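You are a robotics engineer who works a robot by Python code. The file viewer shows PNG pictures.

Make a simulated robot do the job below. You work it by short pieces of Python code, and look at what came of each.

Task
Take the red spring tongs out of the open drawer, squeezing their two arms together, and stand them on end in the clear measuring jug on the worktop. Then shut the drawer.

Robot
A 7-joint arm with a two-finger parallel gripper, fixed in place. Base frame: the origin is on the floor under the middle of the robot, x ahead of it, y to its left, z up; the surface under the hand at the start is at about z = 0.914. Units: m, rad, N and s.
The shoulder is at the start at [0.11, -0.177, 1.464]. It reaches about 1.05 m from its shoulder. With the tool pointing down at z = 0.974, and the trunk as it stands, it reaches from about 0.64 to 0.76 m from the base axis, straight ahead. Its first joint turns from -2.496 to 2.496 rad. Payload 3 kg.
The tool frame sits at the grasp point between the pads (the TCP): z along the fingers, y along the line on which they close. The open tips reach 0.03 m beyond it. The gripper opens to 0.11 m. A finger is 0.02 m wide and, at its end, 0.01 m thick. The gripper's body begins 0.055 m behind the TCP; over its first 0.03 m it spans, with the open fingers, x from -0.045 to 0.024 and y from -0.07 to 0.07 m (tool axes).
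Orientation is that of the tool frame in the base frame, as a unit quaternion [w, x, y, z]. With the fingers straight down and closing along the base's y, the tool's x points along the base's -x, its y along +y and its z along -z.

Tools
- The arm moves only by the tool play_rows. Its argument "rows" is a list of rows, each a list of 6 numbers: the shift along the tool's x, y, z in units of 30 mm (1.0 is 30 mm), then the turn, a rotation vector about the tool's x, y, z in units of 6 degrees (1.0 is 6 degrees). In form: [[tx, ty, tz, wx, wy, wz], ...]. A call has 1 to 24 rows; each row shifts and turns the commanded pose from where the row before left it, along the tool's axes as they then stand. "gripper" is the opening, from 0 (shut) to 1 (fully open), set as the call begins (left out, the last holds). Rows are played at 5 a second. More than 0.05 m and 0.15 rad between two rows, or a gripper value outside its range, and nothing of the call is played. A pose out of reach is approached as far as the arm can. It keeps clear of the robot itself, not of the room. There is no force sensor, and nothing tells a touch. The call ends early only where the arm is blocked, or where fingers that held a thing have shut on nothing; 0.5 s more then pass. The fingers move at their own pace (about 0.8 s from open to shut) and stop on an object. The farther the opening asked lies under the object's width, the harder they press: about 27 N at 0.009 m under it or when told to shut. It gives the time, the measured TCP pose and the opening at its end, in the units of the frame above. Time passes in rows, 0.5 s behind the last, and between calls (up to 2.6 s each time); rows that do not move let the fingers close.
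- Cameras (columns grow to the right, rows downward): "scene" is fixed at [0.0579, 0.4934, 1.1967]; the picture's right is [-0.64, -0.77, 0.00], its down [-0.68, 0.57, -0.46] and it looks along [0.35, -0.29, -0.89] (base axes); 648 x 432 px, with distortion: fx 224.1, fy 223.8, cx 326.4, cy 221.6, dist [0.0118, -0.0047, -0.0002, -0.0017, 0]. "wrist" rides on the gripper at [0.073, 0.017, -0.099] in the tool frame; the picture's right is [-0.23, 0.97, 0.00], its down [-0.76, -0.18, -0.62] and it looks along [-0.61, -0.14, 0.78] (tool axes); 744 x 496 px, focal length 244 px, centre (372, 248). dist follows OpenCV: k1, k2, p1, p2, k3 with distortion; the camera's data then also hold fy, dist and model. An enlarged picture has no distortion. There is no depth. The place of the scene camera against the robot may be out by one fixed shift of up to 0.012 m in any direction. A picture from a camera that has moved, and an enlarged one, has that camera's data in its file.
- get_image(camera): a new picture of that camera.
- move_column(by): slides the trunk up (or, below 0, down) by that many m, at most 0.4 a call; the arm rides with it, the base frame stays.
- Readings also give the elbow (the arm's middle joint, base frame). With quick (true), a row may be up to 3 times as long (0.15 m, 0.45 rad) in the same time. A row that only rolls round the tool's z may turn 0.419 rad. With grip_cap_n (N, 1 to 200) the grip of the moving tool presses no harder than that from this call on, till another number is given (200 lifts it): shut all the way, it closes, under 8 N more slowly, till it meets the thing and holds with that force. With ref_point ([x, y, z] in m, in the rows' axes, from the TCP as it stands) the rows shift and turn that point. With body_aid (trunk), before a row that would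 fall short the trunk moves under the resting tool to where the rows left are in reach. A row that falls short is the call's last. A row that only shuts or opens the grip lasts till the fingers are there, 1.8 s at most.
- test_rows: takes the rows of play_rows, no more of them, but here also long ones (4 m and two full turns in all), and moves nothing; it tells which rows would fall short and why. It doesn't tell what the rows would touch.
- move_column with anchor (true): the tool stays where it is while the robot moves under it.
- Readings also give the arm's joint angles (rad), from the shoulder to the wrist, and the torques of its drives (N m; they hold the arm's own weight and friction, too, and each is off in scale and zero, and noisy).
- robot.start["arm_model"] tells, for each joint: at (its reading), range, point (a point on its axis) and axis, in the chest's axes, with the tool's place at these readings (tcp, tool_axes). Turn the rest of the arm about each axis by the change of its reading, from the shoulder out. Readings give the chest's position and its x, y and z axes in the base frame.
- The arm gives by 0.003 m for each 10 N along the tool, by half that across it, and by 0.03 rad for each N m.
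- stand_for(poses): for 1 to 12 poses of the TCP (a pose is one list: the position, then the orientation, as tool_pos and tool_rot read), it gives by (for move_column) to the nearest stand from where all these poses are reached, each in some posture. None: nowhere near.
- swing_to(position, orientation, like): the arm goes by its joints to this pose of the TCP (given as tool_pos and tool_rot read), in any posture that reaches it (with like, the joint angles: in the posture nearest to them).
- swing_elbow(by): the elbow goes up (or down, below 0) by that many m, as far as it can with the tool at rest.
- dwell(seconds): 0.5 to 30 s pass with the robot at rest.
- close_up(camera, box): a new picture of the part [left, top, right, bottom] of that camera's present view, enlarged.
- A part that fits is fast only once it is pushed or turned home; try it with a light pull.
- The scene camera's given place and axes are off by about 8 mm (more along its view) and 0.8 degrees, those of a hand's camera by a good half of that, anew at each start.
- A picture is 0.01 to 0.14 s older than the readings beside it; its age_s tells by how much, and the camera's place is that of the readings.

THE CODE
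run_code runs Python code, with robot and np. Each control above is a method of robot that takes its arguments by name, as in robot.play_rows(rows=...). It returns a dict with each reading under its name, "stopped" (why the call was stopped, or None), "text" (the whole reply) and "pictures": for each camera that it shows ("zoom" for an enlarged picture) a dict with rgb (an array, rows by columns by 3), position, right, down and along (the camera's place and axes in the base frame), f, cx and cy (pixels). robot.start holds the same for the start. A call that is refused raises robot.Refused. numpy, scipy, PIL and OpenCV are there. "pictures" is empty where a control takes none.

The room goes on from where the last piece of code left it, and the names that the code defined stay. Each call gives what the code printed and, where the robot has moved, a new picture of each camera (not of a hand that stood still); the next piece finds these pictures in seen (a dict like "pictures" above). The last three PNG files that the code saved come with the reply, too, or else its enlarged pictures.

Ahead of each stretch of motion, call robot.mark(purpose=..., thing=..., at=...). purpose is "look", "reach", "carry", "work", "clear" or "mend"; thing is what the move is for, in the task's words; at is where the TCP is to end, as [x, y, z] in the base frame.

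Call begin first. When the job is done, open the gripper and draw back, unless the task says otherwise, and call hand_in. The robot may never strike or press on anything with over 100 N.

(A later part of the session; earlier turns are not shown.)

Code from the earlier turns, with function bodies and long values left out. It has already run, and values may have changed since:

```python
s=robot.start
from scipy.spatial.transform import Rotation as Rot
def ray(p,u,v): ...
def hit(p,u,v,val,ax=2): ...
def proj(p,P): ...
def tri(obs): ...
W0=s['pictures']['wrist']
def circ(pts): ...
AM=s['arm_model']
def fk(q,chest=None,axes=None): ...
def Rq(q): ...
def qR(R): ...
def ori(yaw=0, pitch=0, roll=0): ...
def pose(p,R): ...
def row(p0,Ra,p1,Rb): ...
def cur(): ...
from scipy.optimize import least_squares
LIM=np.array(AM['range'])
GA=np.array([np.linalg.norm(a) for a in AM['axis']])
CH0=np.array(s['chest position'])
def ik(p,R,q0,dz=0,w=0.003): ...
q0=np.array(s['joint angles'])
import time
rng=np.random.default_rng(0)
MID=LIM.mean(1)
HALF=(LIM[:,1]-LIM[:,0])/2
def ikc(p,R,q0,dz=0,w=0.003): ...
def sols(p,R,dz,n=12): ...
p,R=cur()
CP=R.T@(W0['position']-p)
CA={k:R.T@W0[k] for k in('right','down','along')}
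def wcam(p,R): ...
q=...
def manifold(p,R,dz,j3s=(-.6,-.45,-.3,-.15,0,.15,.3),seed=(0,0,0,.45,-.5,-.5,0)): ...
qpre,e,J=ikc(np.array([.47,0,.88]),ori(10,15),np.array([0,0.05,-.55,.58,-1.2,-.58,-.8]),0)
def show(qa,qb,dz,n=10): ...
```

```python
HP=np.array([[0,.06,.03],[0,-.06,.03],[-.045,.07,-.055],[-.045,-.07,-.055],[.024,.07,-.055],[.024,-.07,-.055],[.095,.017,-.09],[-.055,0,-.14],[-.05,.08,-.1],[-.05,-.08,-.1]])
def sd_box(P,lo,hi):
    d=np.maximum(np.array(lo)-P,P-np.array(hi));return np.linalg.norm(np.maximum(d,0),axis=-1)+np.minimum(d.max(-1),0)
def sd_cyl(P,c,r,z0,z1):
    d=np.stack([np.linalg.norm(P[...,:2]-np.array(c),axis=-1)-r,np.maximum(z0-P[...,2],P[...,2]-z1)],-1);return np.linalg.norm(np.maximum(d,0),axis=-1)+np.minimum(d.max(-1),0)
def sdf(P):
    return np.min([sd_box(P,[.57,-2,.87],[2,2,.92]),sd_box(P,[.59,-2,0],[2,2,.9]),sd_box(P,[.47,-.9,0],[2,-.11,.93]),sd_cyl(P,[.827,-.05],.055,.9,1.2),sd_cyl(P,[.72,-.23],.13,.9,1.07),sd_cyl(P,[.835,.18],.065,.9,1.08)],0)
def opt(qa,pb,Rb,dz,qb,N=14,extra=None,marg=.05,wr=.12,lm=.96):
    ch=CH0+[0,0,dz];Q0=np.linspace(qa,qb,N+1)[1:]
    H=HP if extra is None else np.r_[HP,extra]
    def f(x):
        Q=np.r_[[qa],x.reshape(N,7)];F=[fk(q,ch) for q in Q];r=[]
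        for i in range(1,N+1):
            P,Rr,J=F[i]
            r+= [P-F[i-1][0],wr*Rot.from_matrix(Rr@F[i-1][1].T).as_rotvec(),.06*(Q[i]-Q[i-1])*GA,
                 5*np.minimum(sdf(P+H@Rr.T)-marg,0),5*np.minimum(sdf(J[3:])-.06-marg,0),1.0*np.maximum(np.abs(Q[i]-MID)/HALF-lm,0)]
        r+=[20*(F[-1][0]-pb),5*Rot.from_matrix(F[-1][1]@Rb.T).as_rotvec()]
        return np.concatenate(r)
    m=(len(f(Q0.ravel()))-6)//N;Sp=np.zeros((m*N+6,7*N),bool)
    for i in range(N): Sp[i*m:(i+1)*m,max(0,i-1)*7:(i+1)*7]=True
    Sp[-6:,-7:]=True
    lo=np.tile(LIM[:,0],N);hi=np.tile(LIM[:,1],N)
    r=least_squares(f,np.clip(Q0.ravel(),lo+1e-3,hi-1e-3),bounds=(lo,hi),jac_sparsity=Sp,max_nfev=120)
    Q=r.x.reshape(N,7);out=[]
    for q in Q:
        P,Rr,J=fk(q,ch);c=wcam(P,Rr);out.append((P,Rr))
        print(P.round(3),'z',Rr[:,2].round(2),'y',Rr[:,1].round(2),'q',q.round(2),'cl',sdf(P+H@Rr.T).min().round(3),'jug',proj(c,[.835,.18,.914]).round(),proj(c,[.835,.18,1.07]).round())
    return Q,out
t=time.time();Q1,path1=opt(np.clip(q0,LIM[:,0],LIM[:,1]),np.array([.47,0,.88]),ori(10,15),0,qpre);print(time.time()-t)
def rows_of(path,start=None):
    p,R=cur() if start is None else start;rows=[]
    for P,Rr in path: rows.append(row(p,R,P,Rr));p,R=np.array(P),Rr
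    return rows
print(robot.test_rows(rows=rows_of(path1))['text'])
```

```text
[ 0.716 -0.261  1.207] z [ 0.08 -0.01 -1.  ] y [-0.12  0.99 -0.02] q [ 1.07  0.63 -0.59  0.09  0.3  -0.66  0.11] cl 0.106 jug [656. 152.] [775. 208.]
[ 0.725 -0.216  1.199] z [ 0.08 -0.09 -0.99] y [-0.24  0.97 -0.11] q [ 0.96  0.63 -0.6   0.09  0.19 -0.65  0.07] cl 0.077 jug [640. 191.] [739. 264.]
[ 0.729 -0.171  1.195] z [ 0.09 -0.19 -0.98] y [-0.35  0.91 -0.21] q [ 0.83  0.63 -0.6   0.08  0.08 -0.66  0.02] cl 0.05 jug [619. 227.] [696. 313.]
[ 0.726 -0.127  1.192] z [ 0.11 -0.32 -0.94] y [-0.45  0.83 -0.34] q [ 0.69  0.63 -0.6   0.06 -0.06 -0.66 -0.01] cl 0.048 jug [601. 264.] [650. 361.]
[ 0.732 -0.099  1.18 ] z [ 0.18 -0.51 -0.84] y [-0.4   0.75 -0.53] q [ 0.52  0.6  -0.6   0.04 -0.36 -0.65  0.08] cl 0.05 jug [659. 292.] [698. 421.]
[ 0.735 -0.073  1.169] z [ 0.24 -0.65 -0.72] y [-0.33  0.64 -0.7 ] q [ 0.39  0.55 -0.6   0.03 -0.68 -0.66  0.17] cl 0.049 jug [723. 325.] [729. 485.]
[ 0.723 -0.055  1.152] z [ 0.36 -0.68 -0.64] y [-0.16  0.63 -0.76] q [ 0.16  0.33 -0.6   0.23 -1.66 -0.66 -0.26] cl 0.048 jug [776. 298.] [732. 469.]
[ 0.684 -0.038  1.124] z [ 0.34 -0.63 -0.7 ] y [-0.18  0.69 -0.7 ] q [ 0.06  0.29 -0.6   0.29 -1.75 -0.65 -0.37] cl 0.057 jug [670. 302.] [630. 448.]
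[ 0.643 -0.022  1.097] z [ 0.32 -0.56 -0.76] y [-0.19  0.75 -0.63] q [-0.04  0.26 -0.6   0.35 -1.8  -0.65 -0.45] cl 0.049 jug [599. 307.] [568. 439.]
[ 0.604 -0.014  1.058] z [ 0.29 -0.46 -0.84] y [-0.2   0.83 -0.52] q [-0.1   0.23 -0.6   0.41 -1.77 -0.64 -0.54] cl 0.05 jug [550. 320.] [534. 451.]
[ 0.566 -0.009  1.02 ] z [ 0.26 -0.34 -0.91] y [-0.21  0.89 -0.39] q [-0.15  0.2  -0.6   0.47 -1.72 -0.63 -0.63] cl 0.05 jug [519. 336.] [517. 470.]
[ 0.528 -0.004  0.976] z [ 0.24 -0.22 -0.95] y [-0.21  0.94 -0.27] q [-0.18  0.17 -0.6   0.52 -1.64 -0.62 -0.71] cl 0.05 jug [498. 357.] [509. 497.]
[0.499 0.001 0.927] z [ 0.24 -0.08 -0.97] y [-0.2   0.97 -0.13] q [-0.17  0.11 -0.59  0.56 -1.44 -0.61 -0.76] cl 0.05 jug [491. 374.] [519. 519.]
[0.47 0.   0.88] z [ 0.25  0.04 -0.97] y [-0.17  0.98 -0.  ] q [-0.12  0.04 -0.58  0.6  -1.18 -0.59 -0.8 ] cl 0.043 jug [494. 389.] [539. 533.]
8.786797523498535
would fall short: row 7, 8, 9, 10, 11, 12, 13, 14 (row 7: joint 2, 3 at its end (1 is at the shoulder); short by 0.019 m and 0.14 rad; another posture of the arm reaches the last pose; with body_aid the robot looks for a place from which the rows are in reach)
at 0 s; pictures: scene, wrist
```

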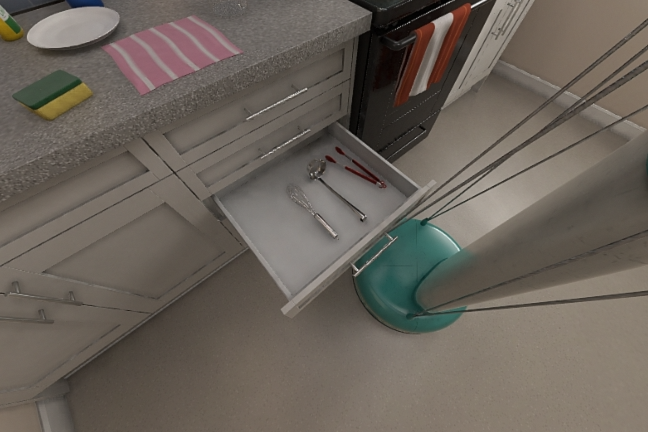

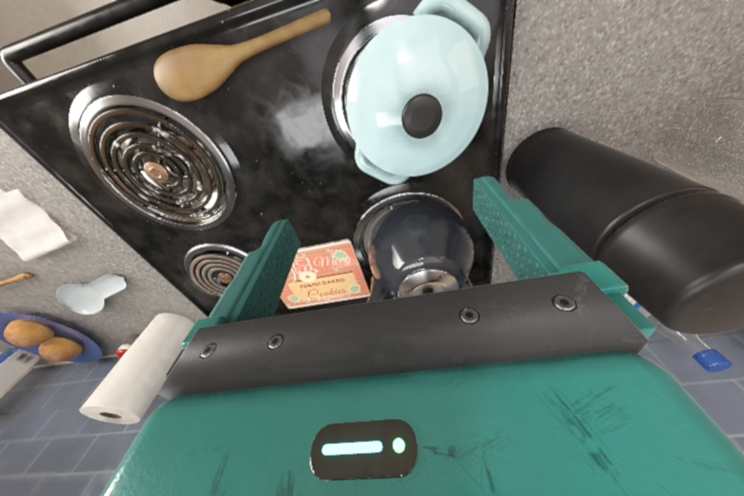

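```python
from scipy.interpolate import CubicSpline
def spline(keys,step=.04,rstep=.125):
    # keys: [x,y,z,yaw,pitch,roll]
    K=np.array(keys,float);d=np.linalg.norm(np.diff(K[:,:3],axis=0),axis=1)+.003*np.linalg.norm(np.diff(K[:,3:],axis=0),axis=1)
    u=np.r_[0,np.cumsum(d)];cs=CubicSpline(u,K,bc_type='natural');uu=np.linspace(0,u[-1],300);X=cs(uu)
    Rs=[ori(*x[3:]) for x in X]
    c=np.r_[0,np.cumsum([max(np.linalg.norm(X[i+1,:3]-X[i,:3])/step,Rot.from_matrix(Rs[i].T@Rs[i+1]).magnitude()/rstep) for i in range(299)])]
    n=int(np.ceil(c[-1]));X=cs(np.interp(np.linspace(0,c[-1],n+1)[1:],c,uu))
    return [(x[:3],ori(*x[3:])) for x in X]
def check(path,q,dz,extra=None,verbose=True):
    H=HP if extra is None else np.r_[HP,extra]
    for P,Rr in path:
        q,e,J=ikc(P,Rr,q,dz);c=wcam(P,Rr)
        if verbose: print(P.round(3),'e',round(e,3),'q',q.round(2),'cl',sdf(P+H@Rr.T).min().round(3),'jug',proj(c,[.835,.18,.914]).round(),proj(c,[.835,.18,1.07]).round())
    return q
p,R=cur()
keys=[[*p,0,0,0],[.73,-.2,1.26,15,28,0],[.69,-.02,1.22,30,48,0],[.62,.08,1.11,30,45,0],[.52,.06,.98,18,30,0],[.46,0,.87,10,15,0]]
path=spline(keys);print(len(path));check(path,q0,0)
print(robot.test_rows(rows=rows_of(path)[:24])['text'])
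```

```text
22
[ 0.705 -0.289  1.236] e 0.0 q [ 1.17  0.65 -0.6   0.12  0.39 -0.68  0.17] cl 0.136 jug [666. 121.] [785. 166.]
[ 0.715 -0.267  1.244] e 0.003 q [ 1.19  0.65 -0.63  0.14  0.39 -0.66  0.17] cl 0.139 jug [640. 107.] [734. 158.]
[ 0.722 -0.243  1.251] e 0.012 q [ 1.17  0.65 -0.63  0.14  0.41 -0.64  0.15] cl 0.116 jug [616.  90.] [691. 147.]
[ 0.728 -0.217  1.257] e 0.021 q [ 1.15  0.65 -0.63  0.15  0.44 -0.62  0.13] cl 0.095 jug [592.  72.] [651. 136.]
[ 0.731 -0.187  1.261] e 0.032 q [ 1.13  0.65 -0.63  0.15  0.47 -0.6   0.1 ] cl 0.078 jug [566.  54.] [612. 126.]
[ 0.729 -0.151  1.262] e 0.045 q [ 1.1   0.65 -0.63  0.14  0.51 -0.57  0.06] cl 0.067 jug [536.  37.] [571. 117.]
[ 0.722 -0.113  1.258] e 0.058 q [ 1.06  0.65 -0.63  0.13  0.56 -0.54  0.  ] cl 0.067 jug [504.  24.] [532. 113.]
[ 0.712 -0.077  1.249] e 0.07 q [ 1.01  0.65 -0.63  0.11  0.6  -0.5  -0.06] cl 0.052 jug [473.  20.] [497. 115.]
[ 0.7   -0.043  1.234] e 0.081 q [ 0.96  0.65 -0.63  0.07  0.65 -0.45 -0.15] cl 0.034 jug [445.  24.] [467. 124.]
[ 0.687 -0.013  1.215] e 0.084 q [ 0.91  0.65 -0.63 -0.16  1.54 -0.18 -1.35] cl 0.036 jug [421.  37.] [441. 140.]
[0.672 0.016 1.192] e 0.077 q [ 0.82  0.65 -0.63 -0.19  1.58 -0.15 -1.38] cl 0.053 jug [400.  57.] [419. 160.]
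[0.657 0.041 1.167] e 0.069 q [ 0.72  0.65 -0.63 -0.21  1.55 -0.12 -1.31] cl 0.075 jug [382.  81.] [401. 183.]
[0.64  0.063 1.14 ] e 0.058 q [ 0.61  0.65 -0.63 -0.22  1.42 -0.07 -1.11] cl 0.1 jug [370. 109.] [387. 209.]
[0.621 0.08  1.111] e 0.027 q [ 0.13  0.65 -0.52 -0.3   0.13  0.06  0.35] cl 0.126 jug [362. 139.] [379. 236.]
[0.598 0.088 1.081] e 0.013 q [ 0.16  0.65 -0.57 -0.3   0.35  0.04  0.21] cl 0.139 jug [363. 172.] [378. 266.]
[0.574 0.088 1.05 ] e 0.001 q [ 0.24  0.65 -0.63 -0.3   0.62  0.03  0.02] cl 0.107 jug [372. 204.] [386. 295.]
[0.551 0.08  1.021] e 0.01 q [ 0.32  0.6  -0.63 -0.3   0.88  0.04 -0.32] cl 0.077 jug [386. 234.] [400. 324.]
[0.529 0.066 0.992] e 0.016 q [ 0.43  0.51 -0.63 -0.3   1.1   0.1  -0.68] cl 0.047 jug [404. 263.] [420. 354.]
[0.509 0.051 0.963] e 0.011 q [ 0.54  0.42 -0.63 -0.3   1.17  0.17 -0.89] cl 0.035 jug [423. 292.] [442. 388.]
[0.491 0.034 0.932] e 0.0 q [ 1.52 -0.15 -0.43 -0.18  0.44  0.39 -2.28] cl 0.053 jug [444. 323.] [468. 428.]
[0.475 0.017 0.901] e 0.0 q [ 1.51 -0.13 -0.41 -0.19  0.5   0.38 -2.22] cl 0.056 jug [467. 357.] [499. 478.]
[ 0.46 -0.    0.87] e 0.0 q [ 1.48 -0.1  -0.4  -0.19  0.57  0.38 -2.16] cl 0.046 jug [494. 397.] [539. 543.]
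would fall short: row 2, 3, 4, 5, 6, 7, 8, 9, 10, 11, 12, 13, 14, 15, 16, 17, 18, 19, 20, 21, 22 (row 2: joint 3, 6 at its end (1 is at the shoulder); short by 0.009 m and 0.052 rad; another posture of the arm reaches the last pose; with body_aid the robot looks for a place from which the rows are in reach)
at 0 s; pictures: scene, wrist
```

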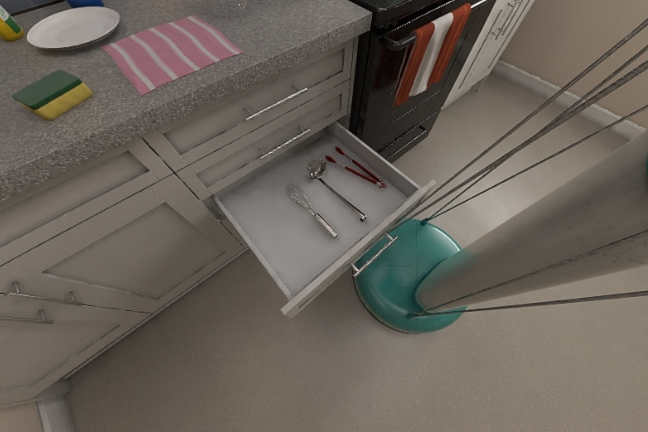

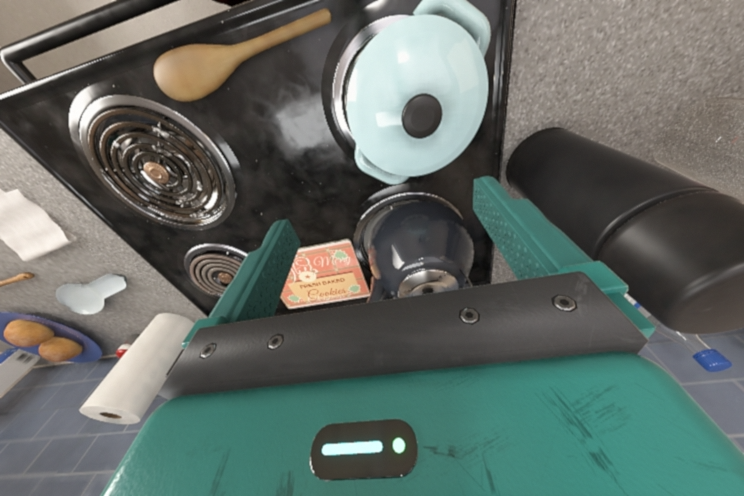

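```python
AX=np.array(AM['axis']);PT=np.array(AM['point']);CC=np.array(s['chest axes']).T
def fkv(Q,dz=0):
    n=len(Q);R=np.tile(np.eye(3),(n,1,1));t=np.zeros((n,3));J=[]
    for i in range(7):
        J.append(R@PT[i]+t);Ri=Rot.from_rotvec(np.outer(Q[:,i]-AM['at'][i],AX[i])).as_matrix()
        t=np.einsum('nij,nj->ni',R,PT[i]-Ri@PT[i])+t;R=R@Ri
    ch=CH0+[0,0,dz]
    return ch+(R@np.array(AM['tcp'])+t)@CC.T,CC@R@np.array(AM['tool_axes']).T,ch+np.stack(J,1)@CC.T
def seginfo(qa,qb,dz,H=HP,n=16):
    Q=np.linspace(qa,qb,n+1);P,Rr,J=fkv(Q,dz)
    cl=np.minimum(sdf(P[:,None]+np.einsum('nij,kj->nki',Rr,H)).min(1),sdf(J[:,3:]).min(1)-.06)
    L=np.linalg.norm(np.diff(P,axis=0),axis=1).sum();A=Rot.from_matrix(Rr[1:]@Rr[:-1].transpose(0,2,1)).magnitude().sum()
    return L,A,cl,P,Rr
from scipy.optimize import minimize
qpre,e,J=ikc(np.array([.455,0,.87]),ori(10,15),np.array([0,0.05,-.55,.58,-1.2,-.58,-.8]),0);print(qpre,e)
def cost(x,qe,v=False):
    q=MID+HALF*x
    L1,A1,c1,P1,R1=seginfo(q0,q,0);L2,A2,c2,P2,R2=seginfo(q,qe,0)
    c=wcam(P1[-1],R1[-1]);a=proj(c,[.835,.18,.914]);b=proj(c,[.835,.18,1.08])
    vis=max(0,b[1]-215)+max(0,b[0]-425)+max(0,40-a[1])+max(0,330-b[0])
    if v: print('L',round(L1+L2,3),'A',round(A1+A2,2),'cl',c1.min().round(3),c2.min().round(3),'via',P1[-1].round(3),R1[-1][:,2].round(2),q.round(2),a.round(),b.round())
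    return L1+L2+.1*(A1+A2)+30*(np.maximum(.08-c1,0).max()+np.maximum(.05-c2,0).max())+.004*vis+.02*(np.linalg.norm((q-q0)*GA)+np.linalg.norm((q-qe)*GA))
res=[]
for i in range(8):
    x0=np.clip(((q0+qpre)/2-MID)/HALF+rng.normal(0,.25,7),-.9,.9)
    r=minimize(cost,x0,args=(qpre,),method='Nelder-Mead',bounds=[(-.95,.95)]*7,options=dict(maxfev=1200,adaptive=True));res.append(r);print(round(r.fun,3),end=' ');cost(r.x,qpre,True)
```

```text
[-0.17    0.0334 -0.5382  0.6096 -1.1145 -0.6091 -0.7716] 0.00010064854648818243
4.604 L 1.691 A 5.53 cl 0.071 0.01 via [0.412 0.26  1.514] [0.02 0.91 0.42] [-0.17  0.35 -0.58  0.62  0.44 -0.65 -1.12] [368. 398.] [425. 416.]
3.99 L 1.618 A 5.55 cl 0.08 0.001 via [ 0.639 -0.222  1.548] [ 0.45 -0.51  0.74] [ 0.26  0.37 -0.58  0.62 -0.53 -0.23 -0.56] [373. 263.] [330. 279.]
4.778 L 1.005 A 2.76 cl 0.03 -0.014 via [0.765 0.103 1.267] [ 0.48  0.29 -0.83] [ 0.45  0.51 -0.6   0.25 -0.16 -0.65 -0.64] [428.  40.] [402. 128.]
5.197 L 1.009 A 1.54 cl 0.024 -0.012 via [0.801 0.128 1.195] [ 0.65  0.18 -0.73] [-0.08  0.39 -0.35  0.38 -0.54 -0.65 -0.31] [423. -64.] [425. 107.]
2.121 L 1.578 A 2.99 cl 0.08 0.046 via [0.317 0.15  1.262] [ 0.67  0.02 -0.74] [-1.28  0.5  -0.34  0.59 -2.35 -0.65 -1.42] [353. 151.] [334. 204.]
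4.05 L 2.361 A 7.03 cl 0.098 0.022 via [ 0.317 -0.067  1.771] [-0.31 -0.03  0.95] [ 0.32  0.62 -0.6   0.62 -0.05 -0.27 -0.83] [325. 130.] [322. 162.]
3.284 L 1.27 A 2.98 cl 0.076 -0.001 via [0.749 0.026 1.514] [ 0.9   0.42 -0.1 ] [ 0.38  0.5  -0.6   0.48 -0.42 -0.64 -0.18] [ 483. 1905.] [      378. -32195207.]
4.5 L 1.233 A 5.49 cl 0.081 -0.036 via [ 0.521 -0.51   1.198] [ 0.01 -1.    0.04] [ 0.67  0.17 -0.58  0.44 -2.29 -0.28  1.53] [383. 209.] [330. 177.]
at 0 s; pictures: none, as the robot has not moved
```

```python
from scipy.optimize import differential_evolution
def cost2(x,qe,v=False):
    q=MID+HALF*x
    L1,A1,c1,P1,R1=seginfo(q0,q,0);L2,A2,c2,P2,R2=seginfo(q,qe,0)
    if v:
        c=wcam(P1[-1],R1[-1]);a=proj(c,[.835,.18,.914]);b=proj(c,[.835,.18,1.08])
        print('L',round(L1+L2,3),'A',round(A1+A2,2),'cl',c1.min().round(3),c2.min().round(3),'via',P1[-1].round(3),R1[-1][:,2].round(2),q.round(2),a.round(),b.round())
    return L1+L2+.1*(A1+A2)+20*(np.maximum(.06-c1,0).max()+np.maximum(.045-c2,0).max())+.02*(np.linalg.norm((q-q0)*GA)+np.linalg.norm((q-qe)*GA))
t=time.time()
r=differential_evolution(cost2,[(-.96,.96)]*7,args=(qpre,),maxiter=70,popsize=12,seed=1,polish=False);print(r.fun,time.time()-t);cost2(r.x,qpre,True)
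qv=MID+HALF*r.x
show(q0,qv,0,6);show(qv,qpre,0,6)
```

```text
1.3442685391071578 6.624385356903076
L 1.021 A 2.12 cl 0.06 0.045 via [0.511 0.019 1.117] [ 0.46 -0.12 -0.88] [-0.4   0.34 -0.6   0.6  -2.02 -0.65 -0.76] [501. 202.] [523. 291.]
0.0 [ 0.694 -0.307  1.23 ] z [ 0. -0. -1.] y [ 0.  1. -0.] el [ 0.48 -0.34  1.43] wr [ 0.69 -0.31  1.43] jug [693. 134.] [840. 172.]
0.17 [ 0.786 -0.212  1.273] z [ 0.35 -0.12 -0.93] y [-0.23  0.95 -0.21] el [ 0.52 -0.25  1.39] wr [ 0.72 -0.19  1.45] jug [696.  73.] [779. 147.]
0.33 [ 0.826 -0.109  1.332] z [ 0.64 -0.1  -0.76] y [-0.26  0.91 -0.34] el [ 0.53 -0.15  1.36] wr [ 0.7  -0.09  1.48] jug [ 753. -109.] [777.  15.]
0.5 [ 0.81  -0.036  1.367] z [ 0.8  -0.06 -0.6 ] y [-0.18  0.93 -0.33] el [ 0.51 -0.04  1.32] wr [ 0.65 -0.02  1.48] jug [ 827. -421.] [ 781. -167.]
0.67 [ 0.754 -0.003  1.341] z [ 0.82 -0.07 -0.57] y [-0.08  0.97 -0.24] el [0.46 0.06 1.29] wr [0.59 0.01 1.45] jug [ 674. -371.] [ 645. -121.]
0.83 [0.66  0.012 1.247] z [ 0.72 -0.1  -0.69] y [ 0.01  0.99 -0.13] el [0.38 0.14 1.26] wr [0.52 0.03 1.38] jug [523. -22.] [535.  99.]
1.0 [0.511 0.019 1.117] z [ 0.46 -0.12 -0.88] y [ 0.06  0.99 -0.11] el [0.28 0.19 1.23] wr [0.42 0.04 1.29] jug [501. 202.] [521. 285.]
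0.0 [0.511 0.019 1.117] z [ 0.46 -0.12 -0.88] y [ 0.06  0.99 -0.11] el [0.28 0.19 1.23] wr [0.42 0.04 1.29] jug [501. 202.] [521. 285.]
0.17 [0.52  0.015 1.075] z [ 0.43 -0.12 -0.89] y [ 0.01  0.99 -0.12] el [0.28 0.18 1.19] wr [0.44 0.04 1.25] jug [502. 230.] [523. 321.]
0.33 [0.522 0.01  1.032] z [ 0.41 -0.1  -0.91] y [-0.03  0.99 -0.13] el [0.28 0.17 1.16] wr [0.44 0.03 1.21] jug [502. 262.] [525. 361.]
0.5 [0.517 0.005 0.988] z [ 0.37 -0.08 -0.92] y [-0.08  0.99 -0.12] el [0.28 0.15 1.13] wr [0.44 0.02 1.17] jug [500. 295.] [526. 405.]
0.67 [0.503 0.002 0.945] z [ 0.34 -0.05 -0.94] y [-0.12  0.99 -0.09] el [0.26 0.14 1.11] wr [0.44 0.01 1.13] jug [498. 330.] [529. 451.]
0.83 [ 0.482 -0.     0.906] z [ 0.3  -0.   -0.96] y [-0.15  0.99 -0.05] el [0.25 0.12 1.09] wr [0.42 0.   1.09] jug [495. 365.] [532. 498.]
1.0 [0.455 0.    0.87 ] z [ 0.25  0.04 -0.97] y [-0.17  0.98 -0.  ] el [0.22 0.11 1.07] wr [ 0.41 -0.01  1.06] jug [493. 397.] [537. 541.]
at 0 s; pictures: none, as the robot has not moved
```

```python
def jpath(Qk,dz,step=.042,rstep=.13):
    Qk=np.array(Qk);u=np.r_[0,np.cumsum(np.linalg.norm(np.diff(Qk,axis=0)*GA,axis=1))]
    from scipy.interpolate import PchipInterpolator
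    cs=PchipInterpolator(u,Qk);uu=np.linspace(0,u[-1],400);P,Rr,J=fkv(cs(uu),dz)
    c=np.r_[0,np.cumsum(np.maximum(np.linalg.norm(np.diff(P,axis=0),axis=1)/step,Rot.from_matrix(Rr[1:]@Rr[:-1].transpose(0,2,1)).magnitude()/rstep))]
    n=int(np.ceil(c[-1]));Q=cs(np.interp(np.linspace(0,c[-1],n+1)[1:],c,uu));P,Rr,J=fkv(Q,dz)
    return Q,list(zip(P,Rr))
def pr(Q,path,H=HP):
    for q,(P,Rr) in zip(Q,path):
        c=wcam(P,Rr);print(P.round(3),'z',Rr[:,2].round(2),'y',Rr[:,1].round(2),'q',q.round(2),'cl',sdf(P+H@Rr.T).min().round(3),'jug',proj(c,[.835,.18,.914]).round(),proj(c,[.835,.18,1.07]).round())
qa=np.array([.35,.5,-.56,.35,-.65,-.64,-.3]);qb=np.array([-.28,.33,-.56,.54,-1.5,-.64,-.75])
Q,path=jpath([q0,qa,qb,qpre],0);pr(Q,path);print(len(path))
print(robot.test_rows(rows=rows_of(path[:24]))['text'])
```

```text
[ 0.721 -0.285  1.241] z [ 0.1  -0.04 -0.99] y [-0.07  1.   -0.05] q [ 1.07  0.64 -0.56  0.11  0.31 -0.68  0.12] cl 0.138 jug [685. 122.] [813. 169.]
[ 0.747 -0.26   1.254] z [ 0.2  -0.06 -0.98] y [-0.14  0.99 -0.09] q [ 1.01  0.63 -0.56  0.13  0.23 -0.68  0.09] cl 0.12 jug [679. 104.] [787. 160.]
[ 0.772 -0.231  1.269] z [ 0.31 -0.07 -0.95] y [-0.2   0.97 -0.14] q [ 0.94  0.62 -0.56  0.15  0.14 -0.67  0.06] cl 0.089 jug [676.  78.] [764. 143.]
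[ 0.793 -0.2    1.287] z [ 0.41 -0.07 -0.91] y [-0.25  0.95 -0.19] q [ 0.88  0.61 -0.56  0.18  0.05 -0.67  0.02] cl 0.067 jug [677.  44.] [747. 118.]
[ 0.811 -0.167  1.306] z [ 0.51 -0.06 -0.86] y [-0.28  0.93 -0.23] q [ 0.81  0.6  -0.56  0.2  -0.04 -0.66 -0.02] cl 0.067 jug [684.  -2.] [737.  84.]
[ 0.824 -0.132  1.326] z [ 0.6  -0.03 -0.8 ] y [-0.3   0.92 -0.26] q [ 0.73  0.58 -0.56  0.23 -0.14 -0.65 -0.06] cl 0.086 jug [699. -65.] [735.  39.]
[ 0.833 -0.097  1.347] z [ 0.68 -0.   -0.73] y [-0.31  0.9  -0.3 ] q [ 0.65  0.57 -0.56  0.25 -0.25 -0.65 -0.11] cl 0.107 jug [ 727. -156.] [742. -22.]
[ 0.836 -0.061  1.367] z [ 0.76  0.03 -0.65] y [-0.31  0.9  -0.32] q [ 0.56  0.55 -0.56  0.28 -0.37 -0.64 -0.17] cl 0.128 jug [ 774. -298.] [ 757. -108.]
[ 0.831 -0.023  1.384] z [ 0.82  0.06 -0.57] y [-0.29  0.9  -0.33] q [ 0.44  0.52 -0.56  0.32 -0.52 -0.64 -0.24] cl 0.15 jug [ 842. -535.] [ 775. -230.]
[0.813 0.014 1.388] z [ 0.86  0.08 -0.5 ] y [-0.26  0.91 -0.31] q [ 0.29  0.49 -0.56  0.37 -0.73 -0.64 -0.34] cl 0.168 jug [ 861. -796.] [ 742. -326.]
[0.785 0.043 1.377] z [ 0.88  0.07 -0.48] y [-0.24  0.92 -0.3 ] q [ 0.14  0.46 -0.56  0.41 -0.93 -0.64 -0.44] cl 0.175 jug [ 745. -725.] [ 647. -276.]
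[0.755 0.062 1.354] z [ 0.87  0.05 -0.49] y [-0.22  0.93 -0.29] q [ 0.02  0.44 -0.56  0.44 -1.1  -0.64 -0.53] cl 0.157 jug [ 615. -478.] [ 560. -159.]
[0.727 0.073 1.325] z [ 0.85  0.04 -0.52] y [-0.21  0.94 -0.28] q [-0.08  0.42 -0.56  0.46 -1.23 -0.64 -0.6 ] cl 0.131 jug [ 535. -277.] [506. -54.]
[0.701 0.08  1.293] z [ 0.82  0.03 -0.57] y [-0.21  0.94 -0.26] q [-0.16  0.4  -0.56  0.49 -1.34 -0.64 -0.65] cl 0.11 jug [ 490. -139.] [473.  27.]
[0.678 0.082 1.259] z [ 0.79  0.02 -0.62] y [-0.22  0.94 -0.25] q [-0.22  0.38 -0.56  0.5  -1.42 -0.64 -0.7 ] cl 0.098 jug [465. -42.] [455.  90.]
[0.657 0.081 1.222] z [ 0.74  0.01 -0.67] y [-0.22  0.95 -0.23] q [-0.26  0.36 -0.56  0.52 -1.47 -0.64 -0.73] cl 0.1 jug [451.  29.] [445. 142.]
[0.64  0.075 1.184] z [ 0.7   0.   -0.72] y [-0.22  0.95 -0.21] q [-0.28  0.34 -0.56  0.54 -1.5  -0.64 -0.75] cl 0.112 jug [445.  83.] [443. 185.]
[0.627 0.067 1.145] z [ 0.65  0.   -0.76] y [-0.21  0.96 -0.18] q [-0.28  0.31 -0.56  0.55 -1.5  -0.64 -0.75] cl 0.123 jug [444. 126.] [447. 224.]
[0.613 0.059 1.107] z [ 0.6  0.  -0.8] y [-0.21  0.97 -0.15] q [-0.28  0.28 -0.56  0.56 -1.48 -0.64 -0.76] cl 0.116 jug [445. 166.] [452. 262.]
[0.597 0.052 1.069] z [ 0.55  0.   -0.83] y [-0.21  0.97 -0.14] q [-0.28  0.25 -0.56  0.57 -1.45 -0.63 -0.76] cl 0.113 jug [448. 202.] [457. 299.]
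[0.579 0.044 1.032] z [ 0.5   0.   -0.86] y [-0.21  0.97 -0.12] q [-0.27  0.22 -0.55  0.58 -1.42 -0.63 -0.76] cl 0.079 jug [451. 237.] [464. 336.]
[0.559 0.036 0.996] z [ 0.45  0.   -0.89] y [-0.21  0.97 -0.1 ] q [-0.26  0.18 -0.55  0.59 -1.38 -0.63 -0.77] cl 0.044 jug [456. 270.] [473. 375.]
[0.536 0.027 0.961] z [ 0.4   0.01 -0.91] y [-0.2   0.98 -0.08] q [-0.25  0.15 -0.55  0.59 -1.32 -0.62 -0.77] cl 0.021 jug [463. 302.] [483. 414.]
[0.512 0.018 0.929] z [ 0.35  0.01 -0.94] y [-0.2   0.98 -0.06] q [-0.23  0.11 -0.54  0.6  -1.27 -0.62 -0.77] cl 0.036 jug [471. 335.] [497. 455.]
[0.485 0.009 0.898] z [ 0.3   0.03 -0.95] y [-0.19  0.98 -0.03] q [-0.2   0.07 -0.54  0.6  -1.2  -0.61 -0.77] cl 0.048 jug [481. 366.] [515. 498.]
[0.455 0.    0.87 ] z [ 0.25  0.04 -0.97] y [-0.17  0.98 -0.  ] q [-0.17  0.03 -0.54  0.61 -1.11 -0.61 -0.77] cl 0.046 jug [493. 397.] [537. 541.]
26
every row is in reach
at 0 s; pictures: scene, wrist
```

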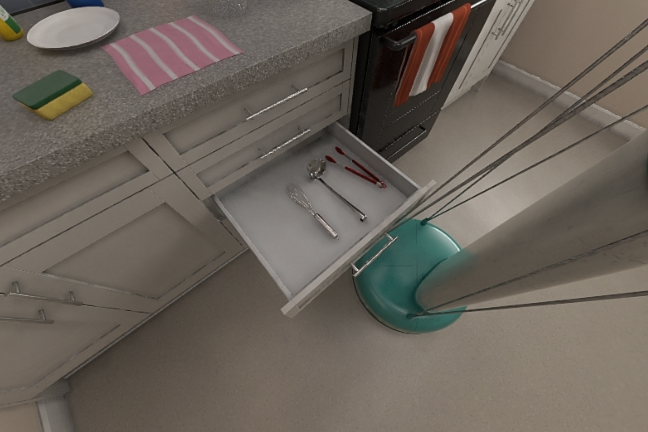

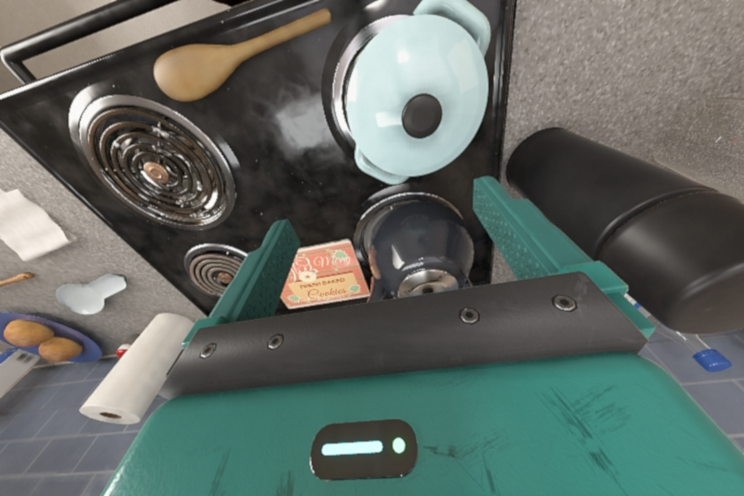

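```python
def sdf(P):
    return np.min([sd_box(P,[.57,-2,.87],[2,2,.92]),sd_box(P,[.59,-2,0],[2,2,.9]),sd_box(P,[.47,-.9,0],[2,-.12,.93]),sd_cyl(P,[.827,-.05],.055,.9,1.215),sd_cyl(P,[.72,-.23],.13,.9,1.06),sd_cyl(P,[.835,.18],.065,.9,1.08),sd_box(P,[.84,-2,1.38],[2,2,3])],0)
def optv(qa,pb,Rb,dz,Q0,H=HP,marg=.055,wr=.1,wq=.1,lm=.95,ws=2.,nfev=150):
    N=len(Q0)
    def f(x):
        Q=np.r_[[qa],x.reshape(N,7)];P,Rr,J=fkv(Q,dz)
        dP=np.diff(P,axis=0);dQ=np.diff(Q,axis=0)*GA
        r=np.c_[dP,wr*Rot.from_matrix(Rr[1:]@Rr[:-1].transpose(0,2,1)).as_rotvec(),wq*dQ,
            5*np.minimum(sdf(P[1:,None]+np.einsum('nij,kj->nki',Rr[1:],H))-marg,0),5*np.minimum(sdf(J[1:,3:])-.06-marg,0),
            2*np.maximum(np.abs(Q[1:]-MID)/HALF-lm,0),ws*np.r_[np.zeros((1,3)),np.diff(dP,axis=0)],ws*wq*np.r_[np.zeros((1,7)),np.diff(dQ,axis=0)]]
        return np.r_[r.ravel(),20*(P[-1]-pb),5*Rot.from_matrix(Rr[-1]@Rb.T).as_rotvec()]
    m=(len(f(Q0.ravel()))-6)//N;Sp=np.zeros((m*N+6,7*N),bool)
    for i in range(N): Sp[i*m:(i+1)*m,max(0,i-2)*7:(i+1)*7]=True
    Sp[-6:,-7:]=True
    from scipy.optimize._numdiff import approx_derivative,group_columns
    from scipy.sparse import csr_matrix
    Sp=csr_matrix(Sp);g=group_columns(Sp)
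    lo=np.tile(LIM[:,0],N);hi=np.tile(LIM[:,1],N)
    r=least_squares(f,np.clip(Q0.ravel(),lo+1e-3,hi-1e-3),jac=lambda x:approx_derivative(f,x,method='2-point',sparsity=(Sp,g)).toarray(),max_nfev=nfev)
    return r.x.reshape(N,7),r.cost
ppre=np.array([.455,0,.87]);Rpre=ori(10,15)
qpreB,e,J=ikc(ppre,Rpre,np.array([-.68,.07,.56,.59,1.04,-.63,1.15]),0);print(qpreB,e,J[3])
cands={}
for nm,qe in (('in',qpre),('out',qpreB)):
    Qo,c=optv(q0,ppre,Rpre,0,np.linspace(q0,qe,21)[1:],nfev=300);print(nm,c)
    Q,path=jpath(np.r_[[q0],Qo],0);pr(Q,path);cands[nm]=(Q,path)
    print(len(path),robot.test_rows(rows=rows_of(path[:24]))['text'])
```

```text
[-0.7345  0.0326  0.5619  0.5884  1.0482 -0.6248  1.2249] 9.293891561569582e-05 [ 0.3607 -0.2173  1.0829]
in 0.03493848120730073
[ 0.706 -0.295  1.233] z [ 0.09  0.07 -0.99] y [-0.05  1.    0.07] q [ 1.16  0.64 -0.57  0.11  0.44 -0.67  0.14] cl 0.092 jug [641. 119.] [754. 156.]
[ 0.717 -0.279  1.238] z [ 0.17  0.16 -0.97] y [-0.1   0.98  0.14] q [ 1.18  0.63 -0.58  0.12  0.48 -0.65  0.13] cl 0.093 jug [595. 105.] [685. 142.]
[ 0.728 -0.257  1.245] z [ 0.24  0.24 -0.94] y [-0.17  0.96  0.21] q [ 1.19  0.6  -0.59  0.15  0.5  -0.65  0.12] cl 0.086 jug [552.  92.] [626. 131.]
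[ 0.738 -0.24   1.251] z [ 0.29  0.34 -0.89] y [-0.23  0.93  0.28] q [ 1.19  0.58 -0.59  0.17  0.52 -0.64  0.1 ] cl 0.08 jug [514.  76.] [579. 116.]
[ 0.747 -0.224  1.26 ] z [ 0.35  0.43 -0.83] y [-0.29  0.89  0.34] q [ 1.18  0.54 -0.6   0.19  0.51 -0.64  0.08] cl 0.073 jug [480.  57.] [540. 100.]
[ 0.755 -0.201  1.268] z [ 0.38  0.52 -0.76] y [-0.36  0.85  0.39] q [ 1.15  0.51 -0.6   0.22  0.51 -0.64  0.06] cl 0.067 jug [445.  36.] [502.  84.]
[ 0.762 -0.179  1.277] z [ 0.42  0.6  -0.68] y [-0.42  0.8   0.43] q [ 1.11  0.47 -0.6   0.25  0.5  -0.64  0.03] cl 0.061 jug [410.   8.] [469.  63.]
[ 0.767 -0.155  1.286] z [ 0.46  0.66 -0.59] y [-0.49  0.74  0.46] q [ 1.06  0.43 -0.6   0.28  0.47 -0.64 -0.01] cl 0.057 jug [374. -30.] [437.  38.]
[ 0.772 -0.129  1.295] z [ 0.49  0.72 -0.49] y [-0.55  0.69  0.47] q [ 1.    0.39 -0.6   0.32  0.44 -0.65 -0.06] cl 0.055 jug [334. -85.] [406.   5.]
[ 0.775 -0.099  1.302] z [ 0.54  0.75 -0.39] y [-0.6   0.66  0.45] q [ 0.91  0.35 -0.6   0.36  0.39 -0.65 -0.12] cl 0.05 jug [ 287. -174.] [377. -41.]
[ 0.776 -0.063  1.308] z [ 0.59  0.76 -0.29] y [-0.64  0.65  0.41] q [ 0.79  0.31 -0.6   0.41  0.31 -0.65 -0.2 ] cl 0.055 jug [ 223. -326.] [ 347. -104.]
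[ 0.771 -0.023  1.308] z [ 0.64  0.74 -0.21] y [-0.65  0.67  0.35] q [ 0.64  0.28 -0.6   0.46  0.19 -0.65 -0.31] cl 0.06 jug [ 135. -567.] [ 319. -173.]
[0.76  0.016 1.302] z [ 0.7   0.69 -0.17] y [-0.63  0.71  0.3 ] q [ 0.47  0.26 -0.6   0.51  0.03 -0.65 -0.41] cl 0.056 jug [  50. -792.] [ 296. -203.]
[0.742 0.049 1.287] z [ 0.75  0.64 -0.18] y [-0.59  0.77  0.26] q [ 0.3   0.26 -0.6   0.55 -0.17 -0.65 -0.51] cl 0.055 jug [  52. -711.] [ 288. -156.]
[0.722 0.07  1.26 ] z [ 0.79  0.57 -0.24] y [-0.51  0.82  0.27] q [ 0.15  0.25 -0.6   0.58 -0.39 -0.65 -0.57] cl 0.052 jug [ 145. -393.] [303. -53.]
[0.702 0.08  1.226] z [ 0.8   0.5  -0.33] y [-0.43  0.86  0.28] q [ 0.04  0.25 -0.6   0.6  -0.6  -0.65 -0.61] cl 0.066 jug [ 230. -170.] [332.  37.]
[0.681 0.084 1.192] z [ 0.79  0.44 -0.43] y [-0.34  0.89  0.29] q [-0.05  0.26 -0.6   0.62 -0.79 -0.65 -0.63] cl 0.083 jug [289. -42.] [362. 102.]
[0.659 0.083 1.159] z [ 0.76  0.38 -0.53] y [-0.27  0.92  0.28] q [-0.12  0.26 -0.6   0.62 -0.96 -0.65 -0.64] cl 0.102 jug [332.  38.] [389. 152.]
[0.636 0.08  1.127] z [ 0.71  0.32 -0.63] y [-0.2   0.95  0.26] q [-0.17  0.25 -0.6   0.62 -1.1  -0.65 -0.65] cl 0.123 jug [367.  97.] [414. 194.]
[0.611 0.074 1.095] z [ 0.65  0.26 -0.71] y [-0.14  0.96  0.22] q [-0.21  0.24 -0.6   0.62 -1.22 -0.64 -0.65] cl 0.137 jug [396. 142.] [438. 232.]
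[0.586 0.067 1.064] z [ 0.59  0.2  -0.78] y [-0.1   0.98  0.18] q [-0.24  0.23 -0.6   0.62 -1.31 -0.64 -0.65] cl 0.109 jug [421. 181.] [460. 269.]
[0.56  0.058 1.033] z [ 0.52  0.16 -0.84] y [-0.06  0.99  0.14] q [-0.26  0.21 -0.6   0.62 -1.37 -0.64 -0.65] cl 0.08 jug [442. 217.] [481. 306.]
[0.535 0.048 1.003] z [ 0.45  0.11 -0.88] y [-0.04  0.99  0.11] q [-0.27  0.19 -0.59  0.62 -1.4  -0.64 -0.65] cl 0.053 jug [462. 251.] [501. 346.]
[0.513 0.037 0.971] z [ 0.39  0.09 -0.92] y [-0.04  1.    0.08] q [-0.27  0.16 -0.59  0.62 -1.38 -0.63 -0.66] cl 0.047 jug [478. 286.] [520. 389.]
[0.491 0.026 0.939] z [ 0.33  0.07 -0.94] y [-0.06  1.    0.05] q [-0.25  0.12 -0.58  0.62 -1.33 -0.63 -0.68] cl 0.066 jug [491. 322.] [535. 436.]
[0.473 0.013 0.904] z [ 0.29  0.05 -0.96] y [-0.11  0.99  0.02] q [-0.22  0.08 -0.56  0.62 -1.23 -0.62 -0.72] cl 0.067 jug [494. 359.] [539. 488.]
[0.455 0.    0.87 ] z [ 0.25  0.04 -0.97] y [-0.17  0.98 -0.  ] q [-0.18  0.04 -0.53  0.61 -1.11 -0.61 -0.76] cl 0.056 jug [493. 397.] [537. 541.]
27 every row is in reach
out 0.023335243093131633
[ 0.703 -0.298  1.226] z [ 0.05  0.11 -0.99] y [0.01 0.99 0.11] q [ 1.14  0.64 -0.55  0.09  0.46 -0.67  0.16] cl 0.09 jug [636. 115.] [755. 143.]
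[ 0.711 -0.288  1.225] z [ 0.09  0.23 -0.97] y [0.01 0.97 0.23] q [ 1.15  0.62 -0.54  0.1   0.53 -0.66  0.17] cl 0.088 jug [585. 100.] [686. 121.]
[ 0.718 -0.277  1.224] z [ 0.12  0.35 -0.93] y [0.01 0.94 0.35] q [ 1.15  0.6  -0.52  0.1   0.6  -0.65  0.19] cl 0.086 jug [538.  93.] [627. 108.]
[ 0.725 -0.266  1.222] z [ 0.14  0.46 -0.88] y [0.01 0.88 0.47] q [ 1.14  0.57 -0.5   0.11  0.66 -0.64  0.2 ] cl 0.083 jug [496.  88.] [577.  99.]
[ 0.731 -0.255  1.221] z [ 0.15  0.57 -0.81] y [0.01 0.82 0.58] q [ 1.12  0.54 -0.48  0.12  0.72 -0.64  0.21] cl 0.079 jug [457.  89.] [533.  95.]
[ 0.736 -0.243  1.219] z [ 0.16  0.67 -0.73] y [0.01 0.74 0.68] q [ 1.1   0.51 -0.46  0.13  0.78 -0.64  0.22] cl 0.075 jug [421.  93.] [492.  96.]
[ 0.741 -0.231  1.218] z [ 0.16  0.75 -0.64] y [0.   0.65 0.76] q [ 1.07  0.48 -0.43  0.15  0.84 -0.64  0.24] cl 0.073 jug [387.  98.] [456.  98.]
[ 0.745 -0.218  1.217] z [ 0.17  0.83 -0.54] y [-0.    0.54  0.84] q [ 1.03  0.45 -0.4   0.17  0.92 -0.64  0.26] cl 0.073 jug [355. 106.] [422. 104.]
[ 0.748 -0.203  1.215] z [ 0.17  0.89 -0.42] y [-0.01  0.43  0.9 ] q [ 0.98  0.41 -0.37  0.19  1.   -0.65  0.28] cl 0.077 jug [323. 115.] [391. 110.]
[ 0.748 -0.186  1.212] z [ 0.18  0.94 -0.31] y [-0.03  0.32  0.95] q [ 0.91  0.37 -0.32  0.22  1.1  -0.65  0.32] cl 0.076 jug [291. 125.] [361. 119.]
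[ 0.742 -0.16   1.206] z [ 0.19  0.96 -0.18] y [-0.07  0.2   0.98] q [ 0.79  0.33 -0.25  0.27  1.26 -0.65  0.38] cl 0.065 jug [258. 138.] [334. 132.]
[ 0.72  -0.126  1.195] z [ 0.2   0.97 -0.17] y [-0.12  0.2   0.97] q [ 0.61  0.3  -0.13  0.33  1.44 -0.65  0.49] cl 0.056 jug [254. 151.] [335. 150.]
[ 0.693 -0.098  1.183] z [ 0.19  0.95 -0.26] y [-0.16  0.29  0.94] q [ 0.46  0.29 -0.02  0.39  1.55 -0.65  0.6 ] cl 0.06 jug [276. 163.] [354. 170.]
[ 0.666 -0.075  1.169] z [ 0.19  0.91 -0.37] y [-0.19  0.41  0.89] q [ 0.34  0.29  0.08  0.43  1.63 -0.65  0.69] cl 0.055 jug [300. 174.] [376. 190.]
[ 0.643 -0.057  1.154] z [ 0.19  0.86 -0.48] y [-0.22  0.51  0.83] q [ 0.24  0.28  0.16  0.47  1.69 -0.65  0.77] cl 0.055 jug [324. 186.] [396. 211.]
[ 0.619 -0.041  1.135] z [ 0.19  0.79 -0.58] y [-0.23  0.61  0.76] q [ 0.15  0.28  0.24  0.5   1.73 -0.65  0.85] cl 0.054 jug [347. 200.] [415. 233.]
[ 0.594 -0.026  1.113] z [ 0.18  0.71 -0.68] y [-0.24  0.7   0.67] q [ 0.05  0.28  0.31  0.53  1.76 -0.65  0.92] cl 0.057 jug [368. 217.] [432. 260.]
[ 0.57  -0.014  1.085] z [ 0.18  0.62 -0.76] y [-0.25  0.78  0.58] q [-0.05  0.27  0.38  0.55  1.76 -0.65  0.99] cl 0.053 jug [389. 237.] [451. 290.]
[ 0.546 -0.004  1.054] z [ 0.17  0.53 -0.83] y [-0.23  0.84  0.49] q [-0.15  0.25  0.44  0.57  1.75 -0.65  1.06] cl 0.061 jug [412. 262.] [472. 326.]
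[0.524 0.002 1.019] z [ 0.16  0.43 -0.89] y [-0.2  0.9  0.4] q [-0.25  0.22  0.49  0.59  1.7  -0.65  1.12] cl 0.057 jug [435. 288.] [497. 365.]
[0.505 0.006 0.983] z [ 0.16  0.33 -0.93] y [-0.17  0.94  0.3 ] q [-0.36  0.19  0.52  0.59  1.6  -0.65  1.17] cl 0.053 jug [458. 315.] [521. 410.]
[0.488 0.007 0.945] z [ 0.17  0.23 -0.96] y [-0.16  0.97  0.2 ] q [-0.47  0.14  0.55  0.6   1.45 -0.65  1.2 ] cl 0.066 jug [477. 343.] [539. 458.]
[0.472 0.005 0.908] z [ 0.21  0.13 -0.97] y [-0.16  0.98  0.1 ] q [-0.59  0.09  0.56  0.6   1.26 -0.64  1.21] cl 0.054 jug [490. 372.] [546. 506.]
[0.455 0.    0.87 ] z [ 0.25  0.05 -0.97] y [-0.17  0.98  0.  ] q [-0.72  0.03  0.55  0.59  1.04 -0.63  1.21] cl 0.056 jug [493. 397.] [537. 541.]
24 every row is in reach
at 0 s; pictures: scene, wrist
```

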